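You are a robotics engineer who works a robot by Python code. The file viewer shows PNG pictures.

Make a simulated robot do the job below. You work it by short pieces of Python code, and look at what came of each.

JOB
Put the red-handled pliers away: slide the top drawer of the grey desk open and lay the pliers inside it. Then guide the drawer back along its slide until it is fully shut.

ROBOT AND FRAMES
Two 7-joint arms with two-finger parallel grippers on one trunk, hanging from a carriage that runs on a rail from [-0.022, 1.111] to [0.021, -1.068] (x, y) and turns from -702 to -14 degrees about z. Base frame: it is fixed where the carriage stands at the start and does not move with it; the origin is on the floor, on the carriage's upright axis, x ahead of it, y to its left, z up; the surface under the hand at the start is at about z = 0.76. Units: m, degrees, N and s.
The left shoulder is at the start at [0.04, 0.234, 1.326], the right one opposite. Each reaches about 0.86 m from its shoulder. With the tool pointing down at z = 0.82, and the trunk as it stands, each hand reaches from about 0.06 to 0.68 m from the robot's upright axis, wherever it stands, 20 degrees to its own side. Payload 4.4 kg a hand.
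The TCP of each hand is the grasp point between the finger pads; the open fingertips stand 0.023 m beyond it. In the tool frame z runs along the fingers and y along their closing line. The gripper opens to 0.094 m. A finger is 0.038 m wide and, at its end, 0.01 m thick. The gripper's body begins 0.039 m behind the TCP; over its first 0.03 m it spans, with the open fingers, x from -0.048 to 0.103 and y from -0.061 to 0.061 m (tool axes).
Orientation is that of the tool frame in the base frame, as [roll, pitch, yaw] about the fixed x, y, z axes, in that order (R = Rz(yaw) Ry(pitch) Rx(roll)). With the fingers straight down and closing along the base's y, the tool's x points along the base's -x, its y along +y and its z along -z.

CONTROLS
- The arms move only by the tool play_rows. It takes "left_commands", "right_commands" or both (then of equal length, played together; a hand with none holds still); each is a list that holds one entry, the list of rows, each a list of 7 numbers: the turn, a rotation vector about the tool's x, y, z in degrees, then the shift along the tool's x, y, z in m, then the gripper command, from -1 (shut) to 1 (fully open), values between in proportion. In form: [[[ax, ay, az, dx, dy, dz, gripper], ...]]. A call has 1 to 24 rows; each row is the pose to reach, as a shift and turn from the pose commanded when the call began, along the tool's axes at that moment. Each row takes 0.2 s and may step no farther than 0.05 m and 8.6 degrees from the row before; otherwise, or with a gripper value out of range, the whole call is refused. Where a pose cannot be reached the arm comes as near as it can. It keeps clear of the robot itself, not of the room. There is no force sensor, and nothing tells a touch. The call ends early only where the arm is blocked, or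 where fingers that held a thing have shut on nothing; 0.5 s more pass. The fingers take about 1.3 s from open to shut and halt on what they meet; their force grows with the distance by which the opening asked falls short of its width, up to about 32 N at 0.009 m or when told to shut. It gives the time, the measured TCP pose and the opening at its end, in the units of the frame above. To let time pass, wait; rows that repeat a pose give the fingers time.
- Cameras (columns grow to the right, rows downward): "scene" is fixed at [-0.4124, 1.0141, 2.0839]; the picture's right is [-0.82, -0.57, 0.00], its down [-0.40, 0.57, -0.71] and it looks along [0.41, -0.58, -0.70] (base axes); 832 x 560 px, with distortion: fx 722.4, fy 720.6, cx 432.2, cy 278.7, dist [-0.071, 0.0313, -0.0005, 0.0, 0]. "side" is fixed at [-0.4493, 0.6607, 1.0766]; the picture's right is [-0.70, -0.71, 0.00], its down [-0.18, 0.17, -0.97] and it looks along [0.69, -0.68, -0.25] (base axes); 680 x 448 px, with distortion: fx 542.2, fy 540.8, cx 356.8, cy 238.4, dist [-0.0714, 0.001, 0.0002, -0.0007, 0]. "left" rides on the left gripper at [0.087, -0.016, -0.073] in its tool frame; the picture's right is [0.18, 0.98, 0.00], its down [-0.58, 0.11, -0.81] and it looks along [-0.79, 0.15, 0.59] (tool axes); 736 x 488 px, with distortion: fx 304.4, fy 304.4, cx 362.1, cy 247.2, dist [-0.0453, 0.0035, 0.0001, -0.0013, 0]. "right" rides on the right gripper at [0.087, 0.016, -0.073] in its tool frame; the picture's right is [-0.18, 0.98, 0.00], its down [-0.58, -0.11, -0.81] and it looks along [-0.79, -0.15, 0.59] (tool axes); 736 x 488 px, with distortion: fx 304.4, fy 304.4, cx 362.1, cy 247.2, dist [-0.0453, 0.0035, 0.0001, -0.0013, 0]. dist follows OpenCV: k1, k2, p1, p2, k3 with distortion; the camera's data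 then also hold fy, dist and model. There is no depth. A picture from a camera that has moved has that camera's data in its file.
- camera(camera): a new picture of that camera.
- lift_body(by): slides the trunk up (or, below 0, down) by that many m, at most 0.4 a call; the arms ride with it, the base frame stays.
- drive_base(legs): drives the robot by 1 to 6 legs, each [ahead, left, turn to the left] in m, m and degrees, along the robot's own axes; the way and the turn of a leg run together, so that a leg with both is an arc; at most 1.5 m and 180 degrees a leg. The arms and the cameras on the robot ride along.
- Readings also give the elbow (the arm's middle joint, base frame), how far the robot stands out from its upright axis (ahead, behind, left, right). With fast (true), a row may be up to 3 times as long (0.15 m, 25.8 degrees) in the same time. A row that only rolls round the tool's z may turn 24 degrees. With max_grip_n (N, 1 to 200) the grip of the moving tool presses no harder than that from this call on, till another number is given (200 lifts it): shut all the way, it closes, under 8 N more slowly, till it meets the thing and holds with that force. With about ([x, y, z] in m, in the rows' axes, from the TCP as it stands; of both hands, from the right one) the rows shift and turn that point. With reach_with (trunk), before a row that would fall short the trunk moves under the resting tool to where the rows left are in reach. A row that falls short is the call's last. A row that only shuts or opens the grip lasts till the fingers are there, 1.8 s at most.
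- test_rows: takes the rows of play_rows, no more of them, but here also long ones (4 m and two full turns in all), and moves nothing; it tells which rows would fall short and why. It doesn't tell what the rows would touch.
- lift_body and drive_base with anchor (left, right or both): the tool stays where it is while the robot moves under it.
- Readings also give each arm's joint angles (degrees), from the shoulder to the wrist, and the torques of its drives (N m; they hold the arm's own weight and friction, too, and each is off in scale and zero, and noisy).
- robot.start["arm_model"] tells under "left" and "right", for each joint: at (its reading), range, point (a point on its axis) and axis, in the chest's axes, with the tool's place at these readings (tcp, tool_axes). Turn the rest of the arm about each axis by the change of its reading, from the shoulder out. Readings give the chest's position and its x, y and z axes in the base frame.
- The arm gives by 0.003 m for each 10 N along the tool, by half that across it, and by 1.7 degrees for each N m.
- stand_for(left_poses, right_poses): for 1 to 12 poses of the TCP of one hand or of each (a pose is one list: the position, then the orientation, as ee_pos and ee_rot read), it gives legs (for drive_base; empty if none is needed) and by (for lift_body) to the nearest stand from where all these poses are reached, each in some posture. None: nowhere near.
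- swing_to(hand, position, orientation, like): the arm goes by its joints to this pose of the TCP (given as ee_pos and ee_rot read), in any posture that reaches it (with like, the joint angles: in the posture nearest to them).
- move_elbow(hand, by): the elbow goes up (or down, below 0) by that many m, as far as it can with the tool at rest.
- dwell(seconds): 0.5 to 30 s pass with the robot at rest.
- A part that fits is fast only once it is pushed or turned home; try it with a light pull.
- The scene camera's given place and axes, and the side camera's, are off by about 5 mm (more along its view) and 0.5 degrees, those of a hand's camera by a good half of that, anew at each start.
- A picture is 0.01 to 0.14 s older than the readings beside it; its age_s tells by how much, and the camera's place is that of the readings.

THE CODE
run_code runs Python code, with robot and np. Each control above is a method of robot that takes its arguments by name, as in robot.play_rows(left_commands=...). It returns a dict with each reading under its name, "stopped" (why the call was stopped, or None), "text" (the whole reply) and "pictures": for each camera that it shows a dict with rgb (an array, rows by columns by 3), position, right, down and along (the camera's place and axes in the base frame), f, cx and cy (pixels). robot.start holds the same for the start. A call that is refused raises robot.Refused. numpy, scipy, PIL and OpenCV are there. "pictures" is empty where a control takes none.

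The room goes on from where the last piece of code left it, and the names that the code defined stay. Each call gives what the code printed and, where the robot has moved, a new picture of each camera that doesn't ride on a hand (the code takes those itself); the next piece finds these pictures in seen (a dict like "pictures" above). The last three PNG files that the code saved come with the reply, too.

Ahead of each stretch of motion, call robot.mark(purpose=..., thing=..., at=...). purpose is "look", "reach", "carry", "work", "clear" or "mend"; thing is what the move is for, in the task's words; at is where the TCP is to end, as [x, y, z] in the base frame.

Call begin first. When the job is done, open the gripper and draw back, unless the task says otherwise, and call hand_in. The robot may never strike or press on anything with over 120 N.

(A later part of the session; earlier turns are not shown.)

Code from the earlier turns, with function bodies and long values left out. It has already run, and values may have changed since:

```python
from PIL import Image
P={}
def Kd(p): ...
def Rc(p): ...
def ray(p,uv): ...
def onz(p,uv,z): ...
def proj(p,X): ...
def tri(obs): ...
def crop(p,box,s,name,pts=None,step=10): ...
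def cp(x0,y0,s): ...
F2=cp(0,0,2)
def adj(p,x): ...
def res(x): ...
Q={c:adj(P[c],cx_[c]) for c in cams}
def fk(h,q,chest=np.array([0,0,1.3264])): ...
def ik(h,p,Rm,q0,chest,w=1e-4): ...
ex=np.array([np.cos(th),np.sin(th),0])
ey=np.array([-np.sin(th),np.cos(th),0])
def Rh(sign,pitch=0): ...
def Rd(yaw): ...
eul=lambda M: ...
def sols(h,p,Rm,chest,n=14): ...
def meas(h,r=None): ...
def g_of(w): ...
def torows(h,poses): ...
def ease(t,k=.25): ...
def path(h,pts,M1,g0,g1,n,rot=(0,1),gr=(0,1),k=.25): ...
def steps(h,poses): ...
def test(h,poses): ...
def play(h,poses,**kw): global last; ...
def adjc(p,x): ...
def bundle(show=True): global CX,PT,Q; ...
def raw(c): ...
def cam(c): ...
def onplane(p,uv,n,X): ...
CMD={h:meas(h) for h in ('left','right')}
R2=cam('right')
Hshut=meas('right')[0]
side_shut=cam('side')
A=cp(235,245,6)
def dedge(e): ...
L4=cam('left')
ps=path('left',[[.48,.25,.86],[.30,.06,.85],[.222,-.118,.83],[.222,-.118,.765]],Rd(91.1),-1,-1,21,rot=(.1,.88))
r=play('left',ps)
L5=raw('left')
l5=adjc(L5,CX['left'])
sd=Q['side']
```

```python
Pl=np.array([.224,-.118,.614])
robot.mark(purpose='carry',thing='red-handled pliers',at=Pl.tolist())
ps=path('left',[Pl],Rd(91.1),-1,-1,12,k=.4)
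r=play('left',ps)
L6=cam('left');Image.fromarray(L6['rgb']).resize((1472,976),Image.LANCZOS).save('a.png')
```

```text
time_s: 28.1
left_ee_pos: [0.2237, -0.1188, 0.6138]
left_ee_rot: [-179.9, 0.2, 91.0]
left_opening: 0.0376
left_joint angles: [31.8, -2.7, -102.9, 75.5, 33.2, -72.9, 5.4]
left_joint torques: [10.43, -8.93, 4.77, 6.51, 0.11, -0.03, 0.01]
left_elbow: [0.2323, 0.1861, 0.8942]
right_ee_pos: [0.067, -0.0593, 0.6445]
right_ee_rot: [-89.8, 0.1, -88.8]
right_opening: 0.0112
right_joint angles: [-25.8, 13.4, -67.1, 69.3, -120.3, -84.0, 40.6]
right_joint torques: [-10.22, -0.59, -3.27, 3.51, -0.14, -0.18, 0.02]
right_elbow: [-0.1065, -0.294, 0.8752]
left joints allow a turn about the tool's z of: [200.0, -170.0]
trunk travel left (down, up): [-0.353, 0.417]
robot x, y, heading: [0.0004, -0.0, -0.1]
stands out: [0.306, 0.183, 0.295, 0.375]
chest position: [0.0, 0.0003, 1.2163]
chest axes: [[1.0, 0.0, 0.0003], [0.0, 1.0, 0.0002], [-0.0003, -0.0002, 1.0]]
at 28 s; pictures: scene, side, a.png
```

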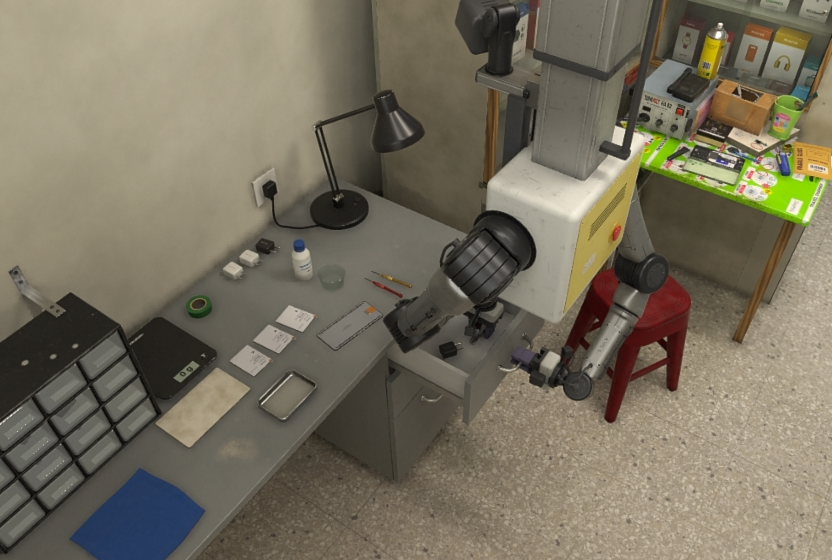

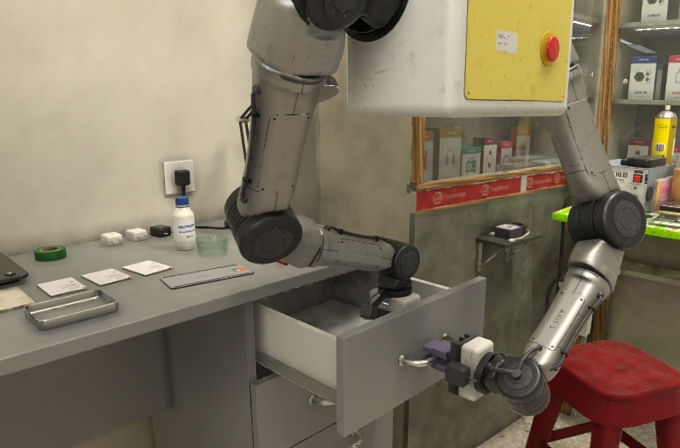

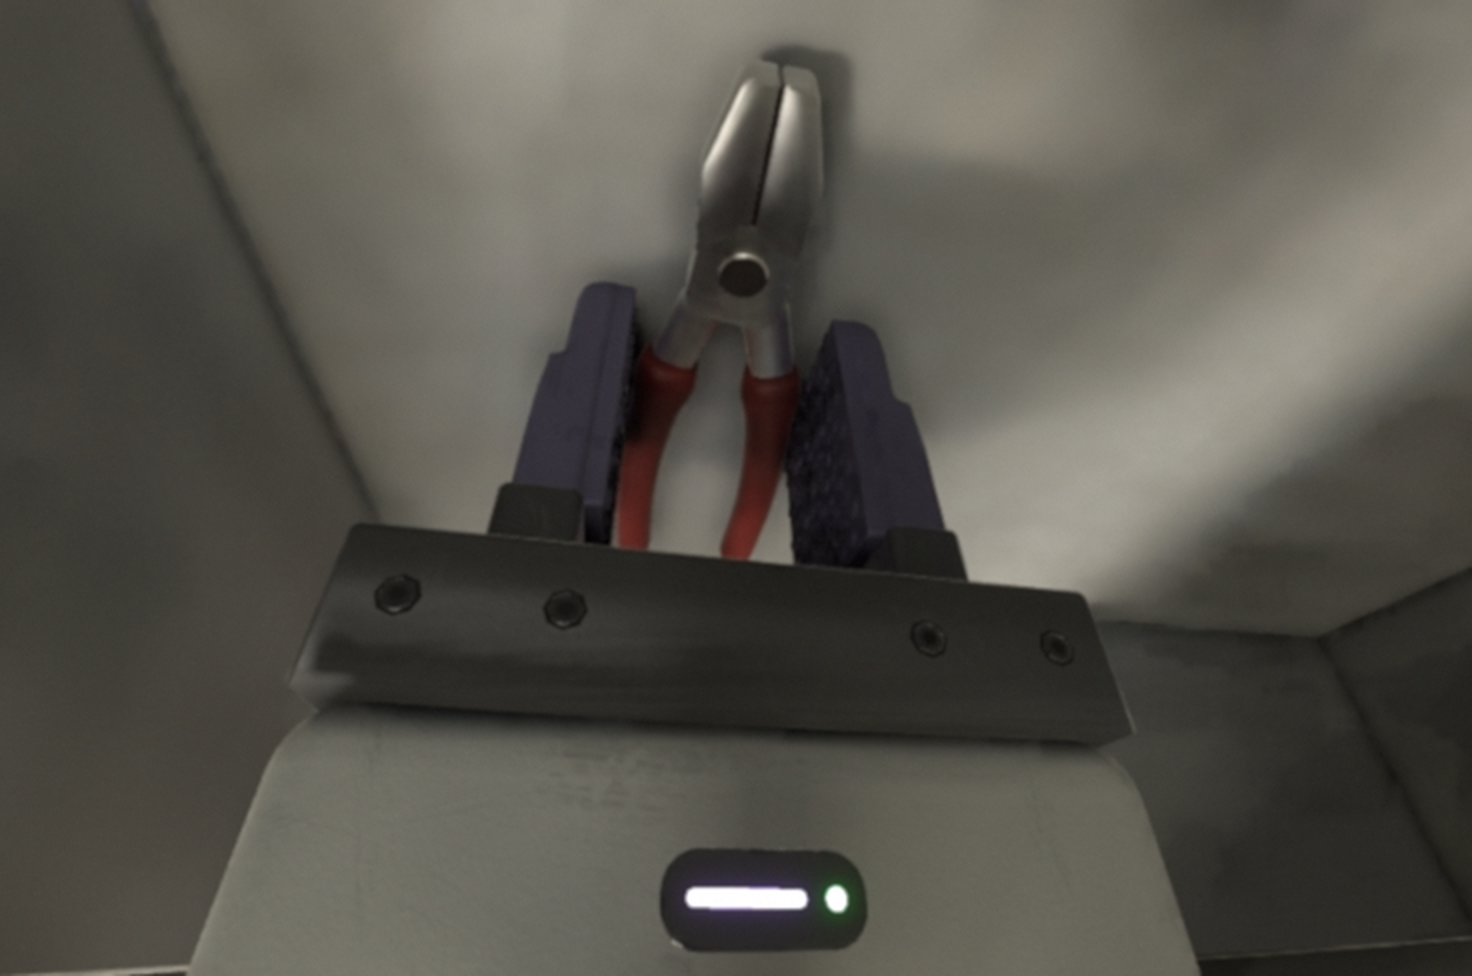

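```python
for z in (.580,.585,.588,.59,.593):
    print(z,'L5 x',[(onz(l5,F2(*u),z)@ex).round(4) for u in [(503,291),(470,0)]],'L6 x',[(onz(L6,F2(*u),z)@ex).round(4) for u in [(378,518),(140,5)]],'L5 y',[(onz(l5,F2(*u),z)@ey).round(4) for u in [(503,291),(1100,386)]],'L6 y',[(onz(L6,F2(*u),z)@ey).round(4) for u in [(1105,621),(1320,637)]])
print(tri([(L6,F2(1320,637)),(sd,A(595,326))]))
```

```text
0.58 L5 x [np.float64(0.1302), np.float64(0.1294)] L6 x [np.float64(0.128), np.float64(0.1266)] L5 y [np.float64(-0.229), np.float64(-0.2289)] L6 y [np.float64(-0.2332), np.float64(-0.232)]
0.585 L5 x [np.float64(0.1316), np.float64(0.1309)] L6 x [np.float64(0.1316), np.float64(0.1303)] L5 y [np.float64(-0.2252), np.float64(-0.2252)] L6 y [np.float64(-0.224), np.float64(-0.2228)]
0.588 L5 x [np.float64(0.1325), np.float64(0.1318)] L6 x [np.float64(0.1338), np.float64(0.1325)] L5 y [np.float64(-0.2229), np.float64(-0.2229)] L6 y [np.float64(-0.2184), np.float64(-0.2173)]
0.59 L5 x [np.float64(0.1331), np.float64(0.1324)] L6 x [np.float64(0.1353), np.float64(0.134)] L5 y [np.float64(-0.2214), np.float64(-0.2214)] L6 y [np.float64(-0.2147), np.float64(-0.2136)]
0.593 L5 x [np.float64(0.1339), np.float64(0.1332)] L6 x [np.float64(0.1375), np.float64(0.1362)] L5 y [np.float64(-0.2191), np.float64(-0.2191)] L6 y [np.float64(-0.2091), np.float64(-0.2081)]
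(array([ 0.5088, -0.2101,  0.5859]), [0.0005, 0.0005])
at 28 s; pictures: none, as the robot has not moved
```

```python
Pl=np.array([.224,-.118,.6088])
robot.mark(purpose='carry',thing='red-handled pliers',at=Pl.tolist())
r=play('left',[(Pl+[0,0,.002],Rd(91.1),-1),(Pl,Rd(91.1),-1),(Pl,Rd(91.1),g_of(.062))])
print(r['left_opening'])
if r['left_opening']>.055 and not r['stopped']:
    Up=[.25,.04,.86]
    robot.mark(purpose='clear',thing='red-handled pliers',at=Up)
    ps=path('left',[[.224,-.118,.72],[.224,-.118,.85],Up],Rd(110),g_of(.062),1,14,rot=(.5,1),gr=(.5,1))
    print(steps('left',ps))
    r=play('left',ps)
SC=cam('scene');crop(SC,(380,280,560,430),7,'b.png')
L7=cam('left');Image.fromarray(L7['rgb']).resize((1472,976),Image.LANCZOS).save('a.png')
```

```text
time_s: 29.6
left_ee_pos: [0.2236, -0.119, 0.6146]
left_ee_rot: [180.0, 0.0, 91.1]
left_opening: 0.0613
left_joint angles: [31.7, -3.0, -102.9, 75.1, 33.1, -73.1, 5.6]
left_joint torques: [8.75, -5.51, 3.03, 3.42, -0.25, 0.57, -0.1]
left_elbow: [0.2274, 0.1818, 0.8964]
right_ee_pos: [0.068, -0.0594, 0.6452]
right_ee_rot: [-89.8, 0.1, -88.8]
right_opening: 0.0112
right_joint angles: [-25.8, 13.4, -67.1, 69.4, -120.2, -83.9, 40.6]
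right_joint torques: [-10.64, -1.17, -3.07, 2.7, -0.08, 0.08, -0.07]
right_elbow: [-0.1065, -0.294, 0.8752]
left joints allow a turn about the tool's z of: [200.0, -170.0]
trunk travel left (down, up): [-0.353, 0.417]
robot x, y, heading: [0.0004, -0.0, -0.1]
stands out: [0.305, 0.183, 0.295, 0.375]
chest position: [0.0003, 0.0004, 1.2162]
chest axes: [[1.0, 0.0, 0.0006], [0.0, 1.0, 0.0003], [-0.0006, -0.0003, 1.0]]
0.0613
(np.float64(0.0351), np.float64(3.6))
time_s: 32.8
left_ee_pos: [0.2513, 0.0401, 0.8596]
left_ee_rot: [-179.9, 0.0, 110.1]
left_opening: 0.0935
left_joint angles: [50.6, 24.1, -93.1, 131.7, 50.1, -99.2, 35.4]
left_joint torques: [13.4, -1.25, 5.96, 5.35, 0.16, -0.16, -0.02]
left_elbow: [0.3139, 0.36, 0.9892]
right_ee_pos: [0.0679, -0.0594, 0.6452]
right_ee_rot: [-89.9, 0.1, -88.8]
right_opening: 0.0112
right_joint angles: [-25.8, 13.4, -67.1, 69.4, -120.2, -83.9, 40.6]
right_joint torques: [-10.68, -1.36, -2.7, 2.36, -0.18, -0.24, 0.0]
right_elbow: [-0.1065, -0.294, 0.8752]
left joints allow a turn about the tool's z of: [250.0, -150.0]
trunk travel left (down, up): [-0.353, 0.417]
robot x, y, heading: [0.0004, -0.0, -0.1]
stands out: [0.393, 0.183, 0.424, 0.375]
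chest position: [0.0002, 0.0004, 1.2166]
chest axes: [[1.0, 0.0, 0.0005], [0.0, 1.0, 0.0003], [-0.0005, -0.0003, 1.0]]
at 33 s; pictures: scene, side, b.png, a.png
```

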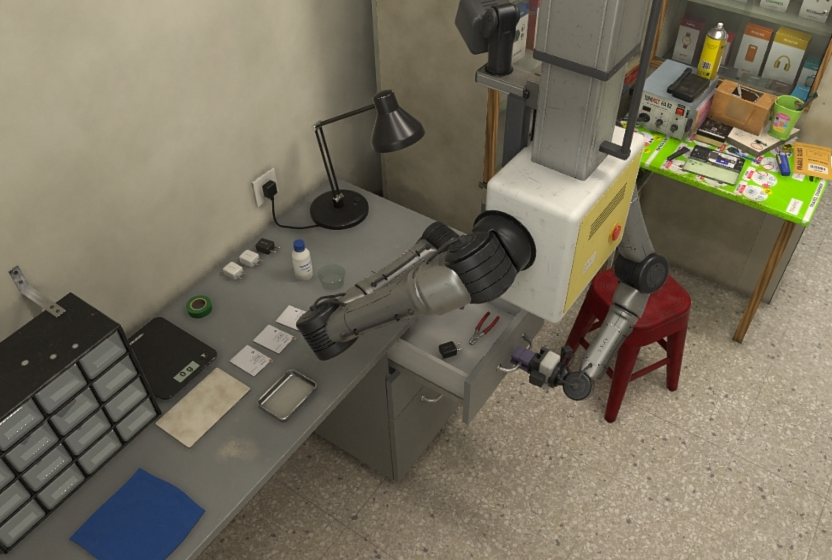

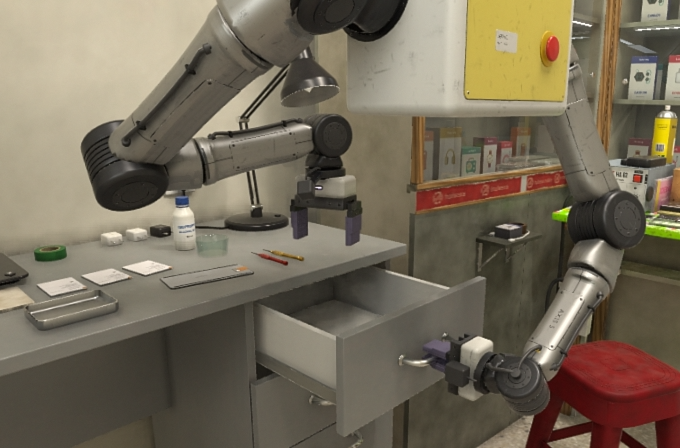

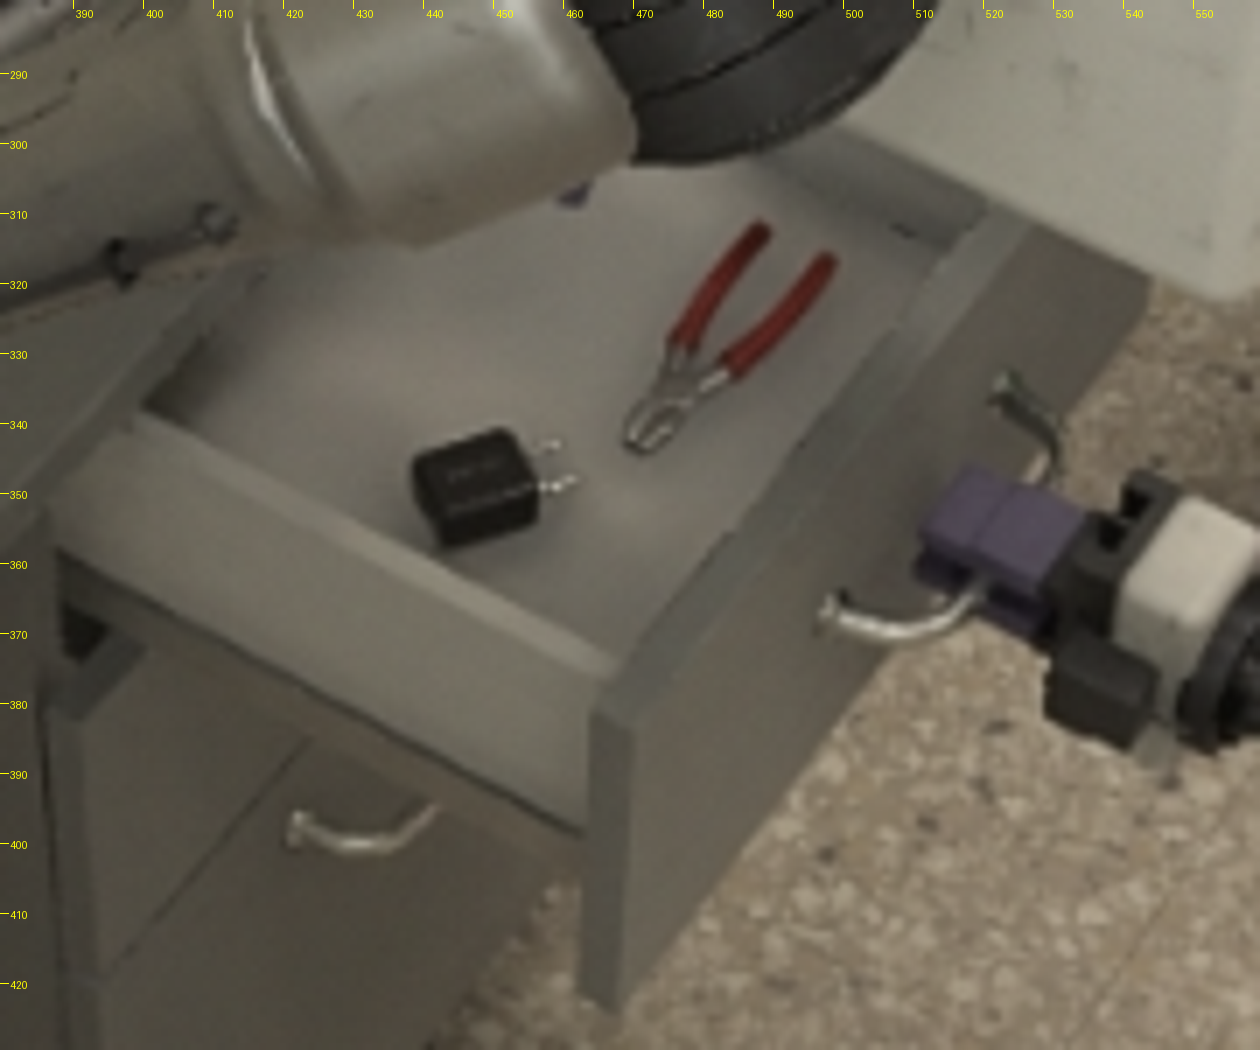

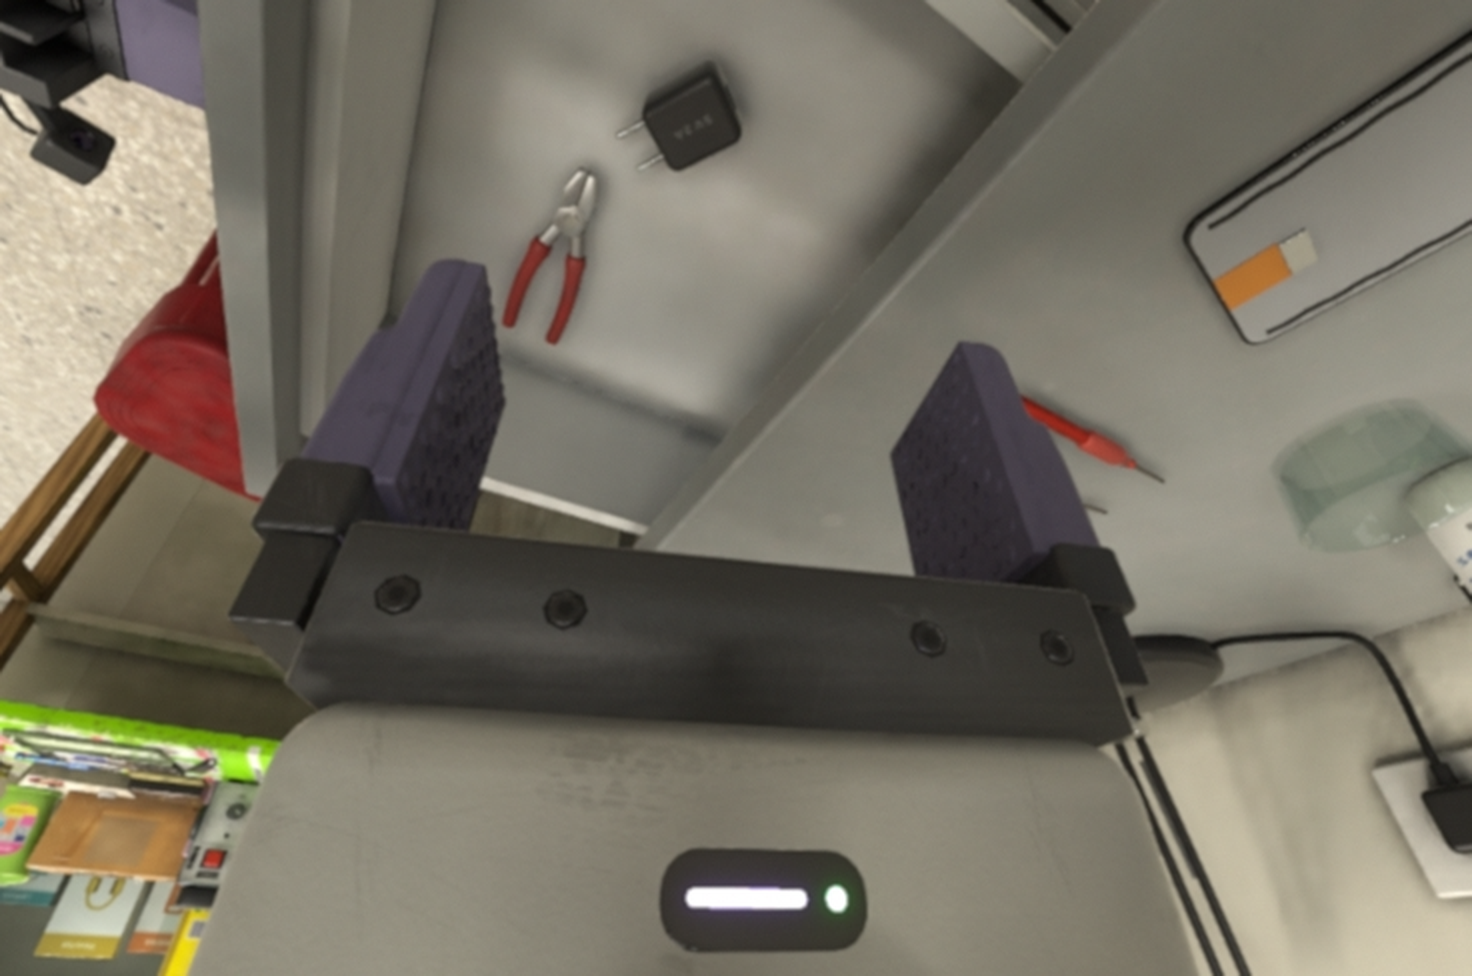

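```python
Hc=CMD['right'][0]+.244*ex
robot.mark(purpose='work',thing='top drawer of the grey desk',at=Hshut.tolist())
ps=path('right',[Hc],Rh(-1),-1,-1,19,k=.35)
t=test('right',ps)
if 'every row' in t['text']: r=play('right',ps)
print(Hshut,meas('right')[0]-Hshut)
R4=cam('right');SD=cam('side')
Image.fromarray(np.vstack([R2['rgb'],R4['rgb']])).resize((1104,1464),Image.LANCZOS).save('a.png')
Image.fromarray(np.hstack([side_shut['rgb'][240:448,230:430],SD['rgb'][240:448,230:430]])).resize((1600,832),Image.BICUBIC).save('b.png')
```

```text
(np.float64(0.0198), np.float64(0.0))
every row is in reach
time_s: 36.7
left_ee_pos: [0.2495, 0.0378, 0.8607]
left_ee_rot: [-179.9, 0.0, 110.0]
left_opening: 0.0935
left_joint angles: [50.6, 24.1, -93.2, 131.7, 50.0, -99.2, 35.3]
left_joint torques: [13.22, -0.73, 5.76, 5.75, 0.1, -0.12, 0.04]
left_elbow: [0.3139, 0.36, 0.9892]
right_ee_pos: [0.3049, -0.0545, 0.6455]
right_ee_rot: [-89.8, 0.1, -88.7]
right_opening: 0.0112
right_joint angles: [-6.6, 11.3, -59.0, 71.0, -108.2, -63.6, 36.5]
right_joint torques: [6.73, -2.2, 1.31, 3.98, 0.06, 0.3, -0.07]
right_elbow: [0.0116, -0.2804, 0.8431]
right joints allow a turn about the tool's z of: [130.0, -230.0]
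trunk travel left (down, up): [-0.353, 0.417]
robot x, y, heading: [0.0004, -0.0, -0.1]
stands out: [0.391, 0.094, 0.424, 0.365]
chest position: [-0.0006, -0.0011, 1.2154]
chest axes: [[1.0, 0.0, -0.0008], [0.0, 1.0, -0.0003], [0.0008, 0.0003, 1.0]]
[ 0.3053 -0.0546  0.6454] [-0.0004  0.0001  0.0001]
at 37 s; pictures: scene, side, a.png, b.png
```

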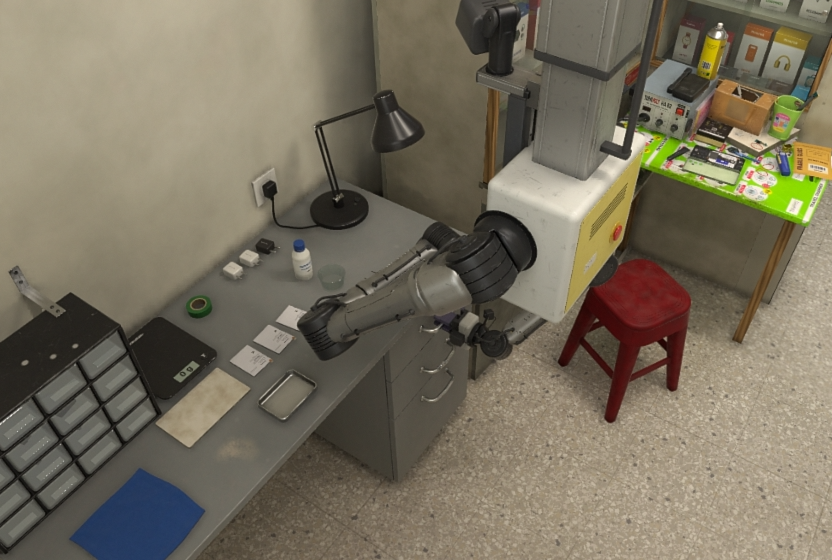

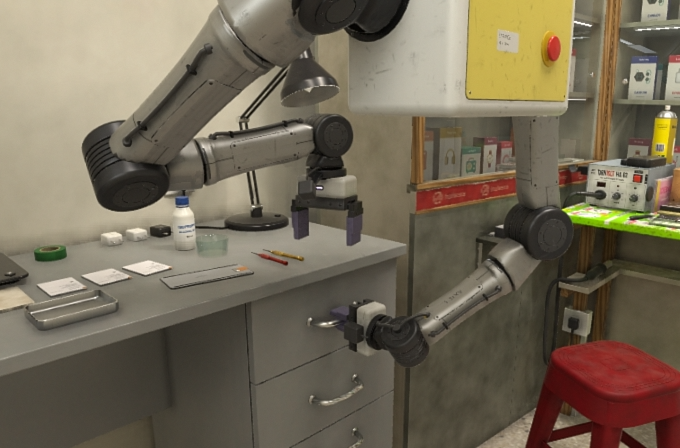

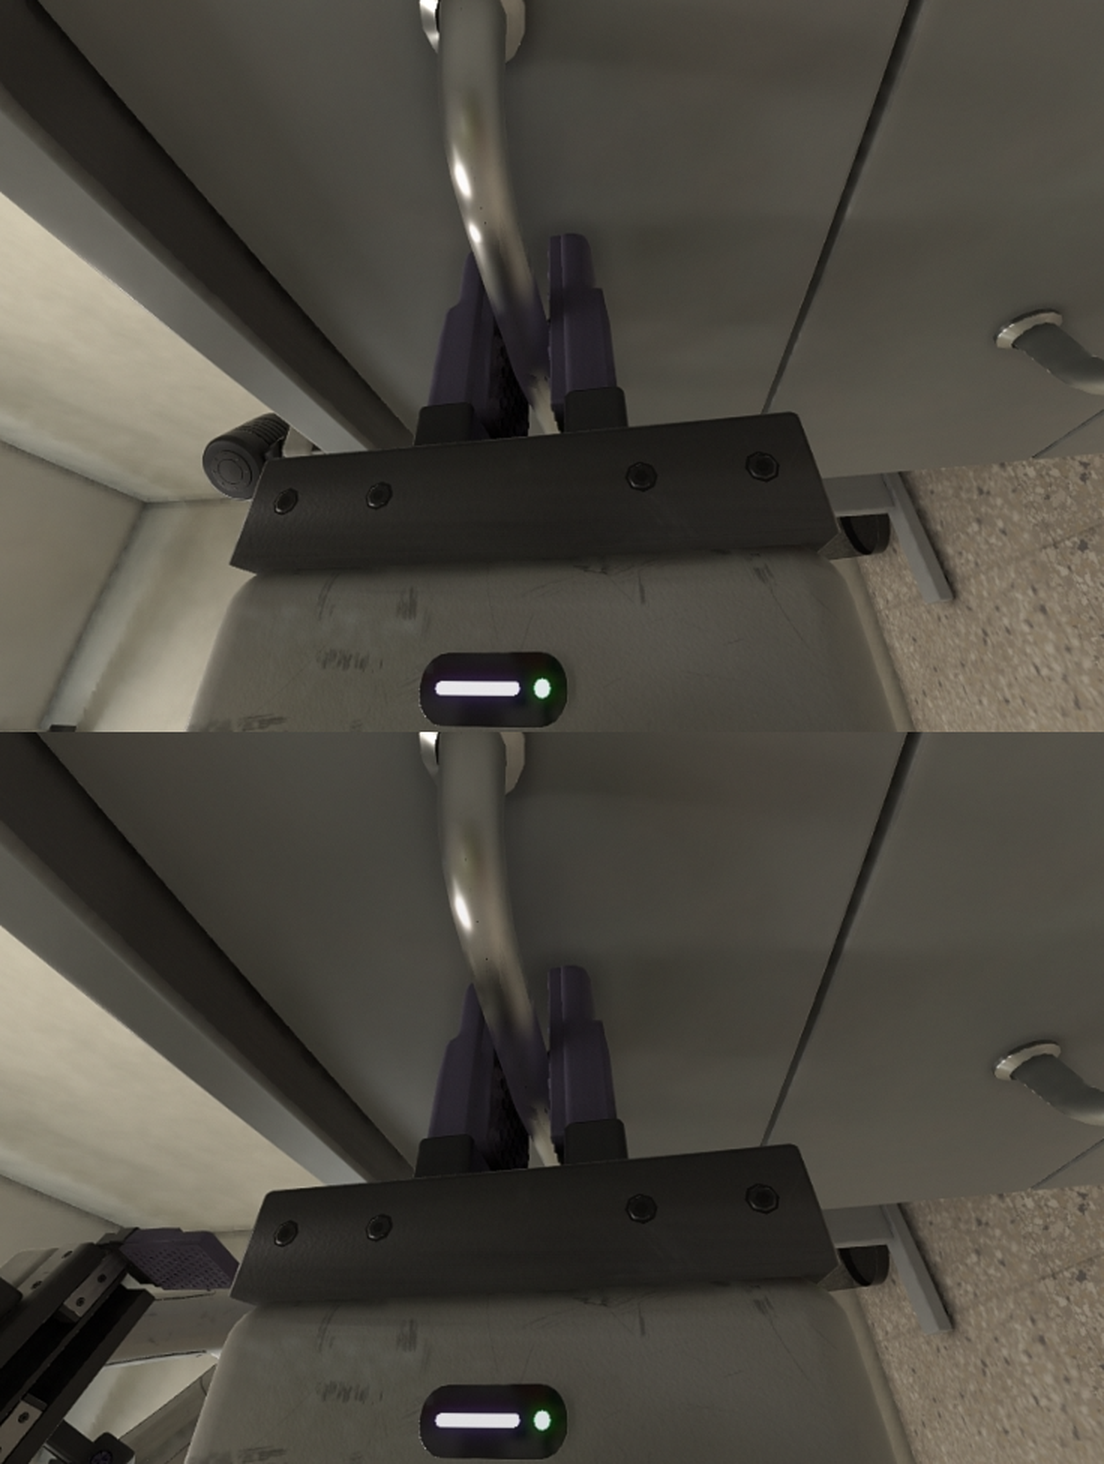

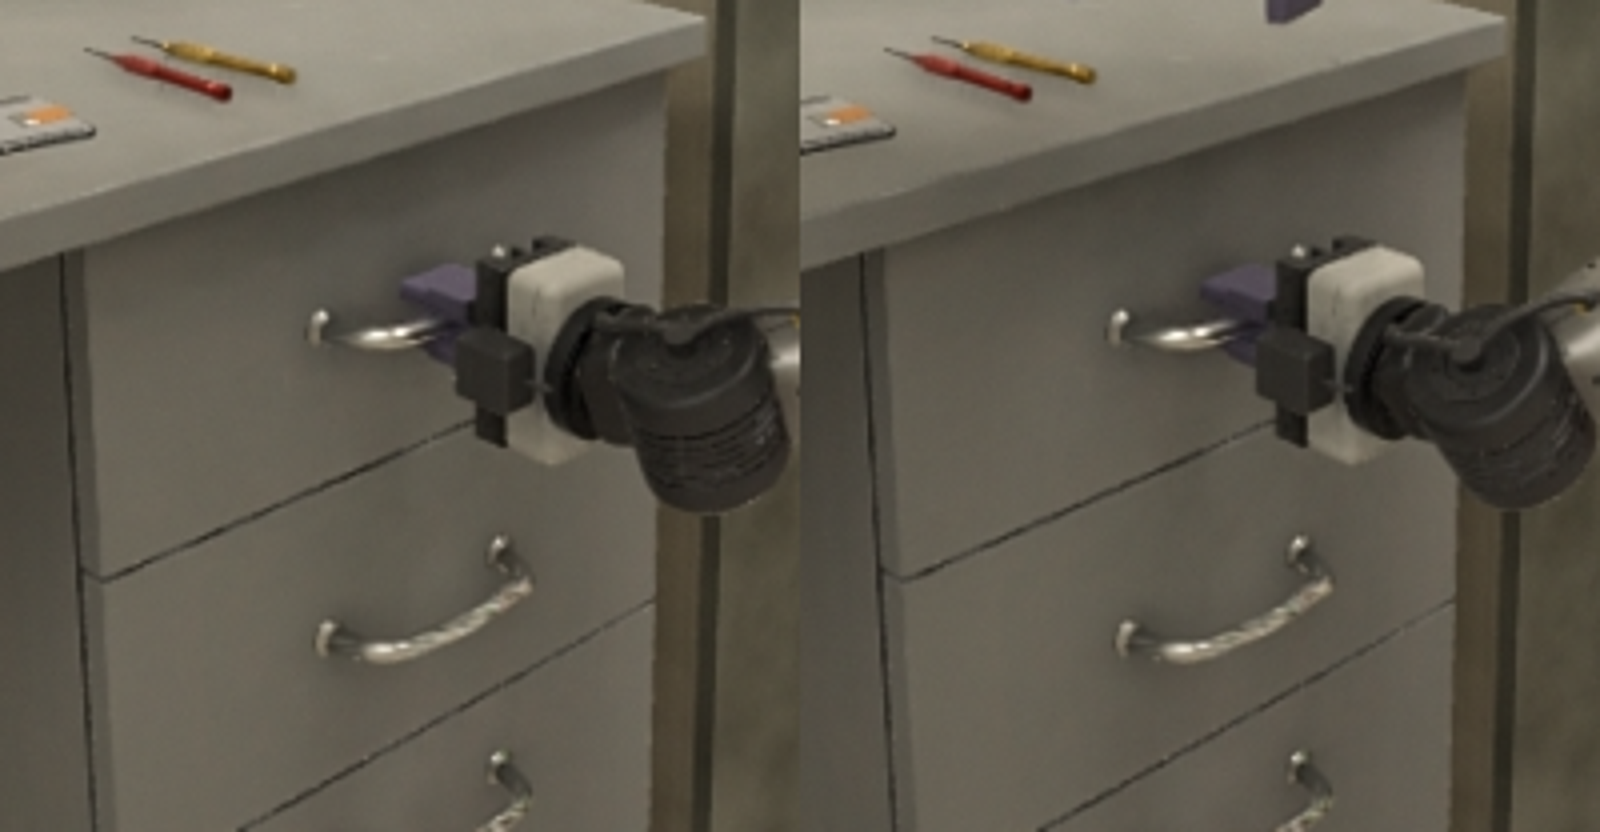

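```python
robot.mark(purpose='work',thing='top drawer of the grey desk',at=Hshut.tolist())
r=play('right',[(Hc+.002*ex,Rh(-1),-1)])
print('>>',meas('right')[0]-Hshut)
Bk=Hc-.11*ex
robot.mark(purpose='clear',thing='handle of the top drawer of the grey desk',at=Bk.tolist())
keep=CMD['right'];rel=Hc-.002*ex
CMD['right']=(rel,Rh(-1));ps=path('right',[Bk],Rh(-1),g_of(.04),1,8);CMD['right']=keep
r=play('right',[(rel,Rh(-1),-1),(rel,Rh(-1),g_of(.04))]+ps)
SD=cam('side');SC=cam('scene');R5=cam('right')
Image.fromarray(np.hstack([P['side']['rgb'][240:448,230:430],SD['rgb'][240:448,230:430]])).resize((1600,832),Image.BICUBIC).save('b.png')
Image.fromarray(R5['rgb']).resize((1472,976),Image.LANCZOS).save('a.png')
```

```text
time_s: 37.2
left_ee_pos: [0.2478, 0.0395, 0.859]
left_ee_rot: [-179.8, 0.0, 110.0]
left_opening: 0.0935
left_joint angles: [50.6, 24.1, -93.2, 131.7, 50.1, -99.2, 35.3]
left_joint torques: [12.83, -0.58, 5.75, 5.57, 0.01, -0.07, 0.02]
left_elbow: [0.3139, 0.36, 0.9892]
right_ee_pos: [0.3049, -0.0545, 0.6455]
right_ee_rot: [-89.8, 0.1, -88.7]
right_opening: 0.0112
right_joint angles: [-6.5, 11.3, -59.0, 70.9, -108.2, -63.6, 36.5]
right_joint torques: [8.93, -2.93, 1.47, 3.26, 0.24, 0.43, -0.07]
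right_elbow: [0.0118, -0.2826, 0.8473]
right joints allow a turn about the tool's z of: [130.0, -230.0]
trunk travel left (down, up): [-0.353, 0.417]
robot x, y, heading: [0.0004, -0.0, -0.1]
stands out: [0.39, 0.094, 0.423, 0.365]
chest position: [-0.0007, -0.0008, 1.2157]
chest axes: [[1.0, 0.0, -0.0014], [0.0, 1.0, -0.0004], [0.0014, 0.0004, 1.0]]
>> [-0.0004  0.0001  0.0001]
time_s: 39.9
left_ee_pos: [0.2501, 0.0398, 0.8608]
left_ee_rot: [-179.9, 0.0, 110.1]
left_opening: 0.0935
left_joint angles: [50.6, 24.1, -93.2, 131.7, 50.1, -99.2, 35.3]
left_joint torques: [13.25, -0.99, 5.77, 5.57, 0.03, -0.11, 0.04]
left_elbow: [0.3139, 0.36, 0.9892]
right_ee_pos: [0.199, -0.058, 0.6448]
right_ee_rot: [-89.9, 0.1, -88.7]
right_opening: 0.0915
right_joint angles: [-15.8, 13.7, -62.9, 74.1, -112.8, -71.9, 37.0]
right_joint torques: [-0.92, -3.07, -1.72, 4.53, -0.79, -0.35, -0.09]
right_elbow: [-0.0467, -0.2945, 0.8577]
right joints allow a turn about the tool's z of: [130.0, -230.0]
trunk travel left (down, up): [-0.353, 0.417]
robot x, y, heading: [0.0004, -0.0, -0.1]
stands out: [0.392, 0.122, 0.424, 0.379]
chest position: [-0.0005, 0.0001, 1.2159]
chest axes: [[1.0, 0.0, 0.0], [0.0, 1.0, 0.0], [0.0, 0.0, 1.0]]
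at 40 s; pictures: scene, side, b.png, a.png
```

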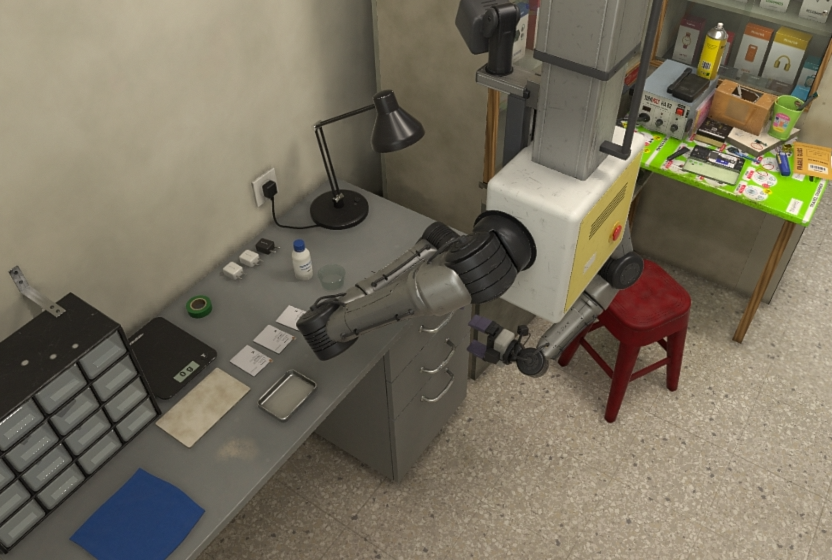

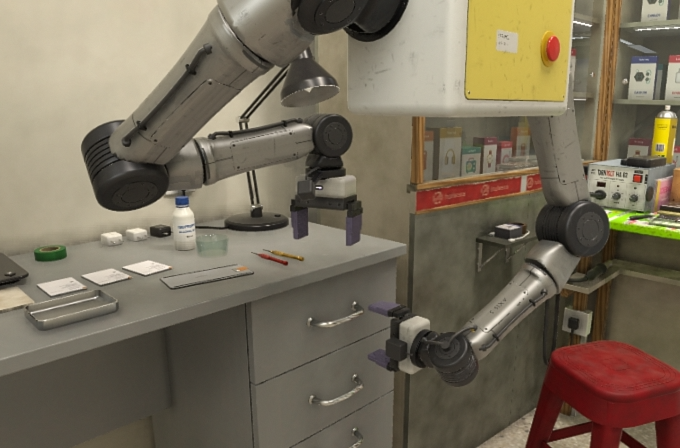

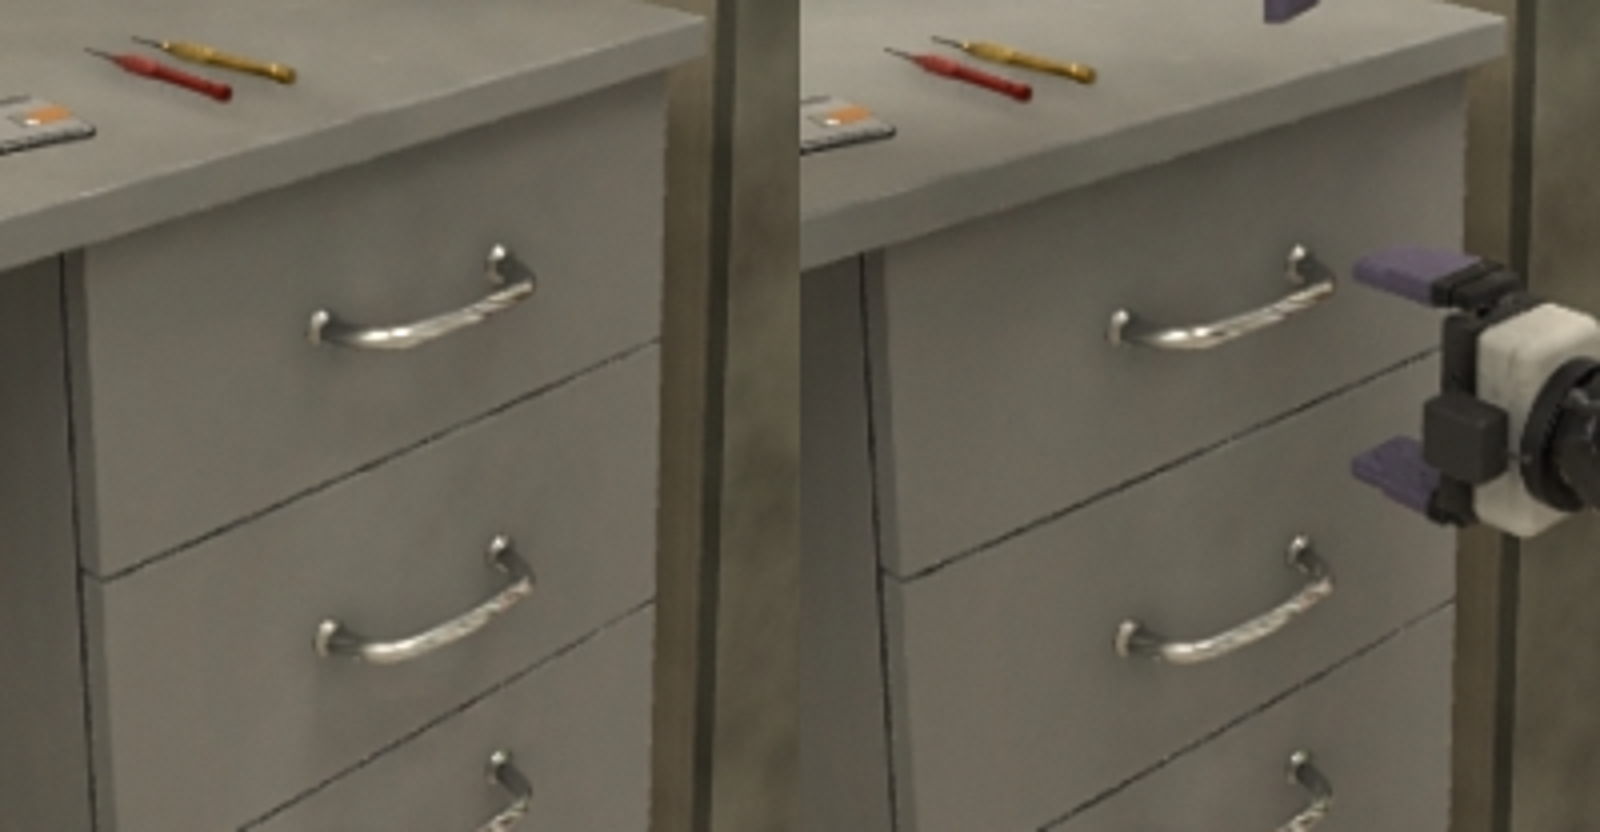

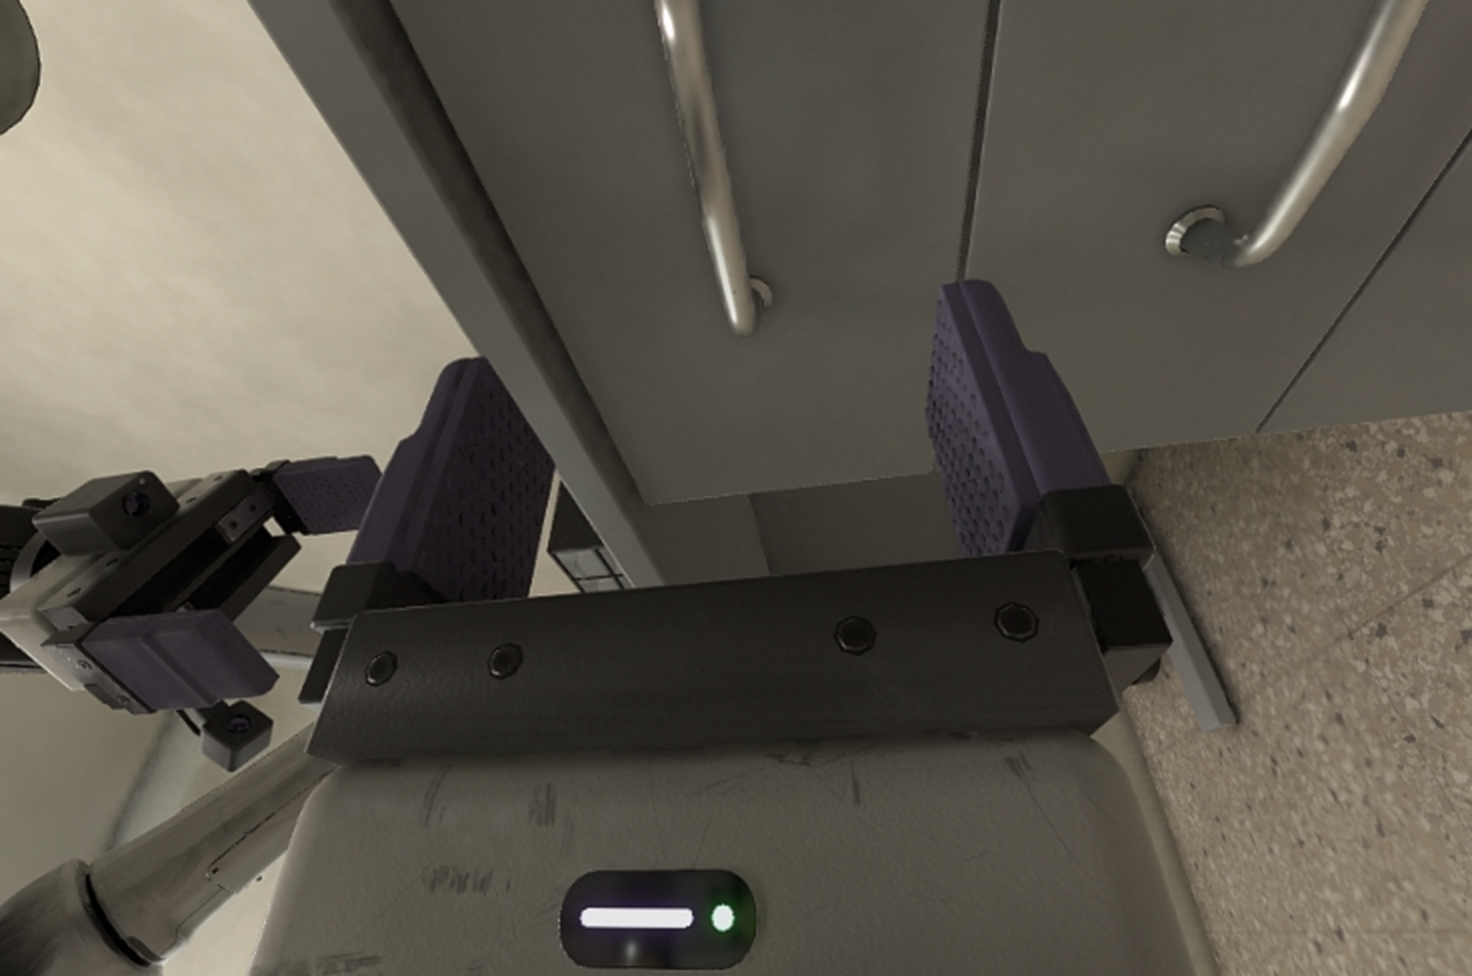

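Request:
hand_in()

```text
Handed in.
```

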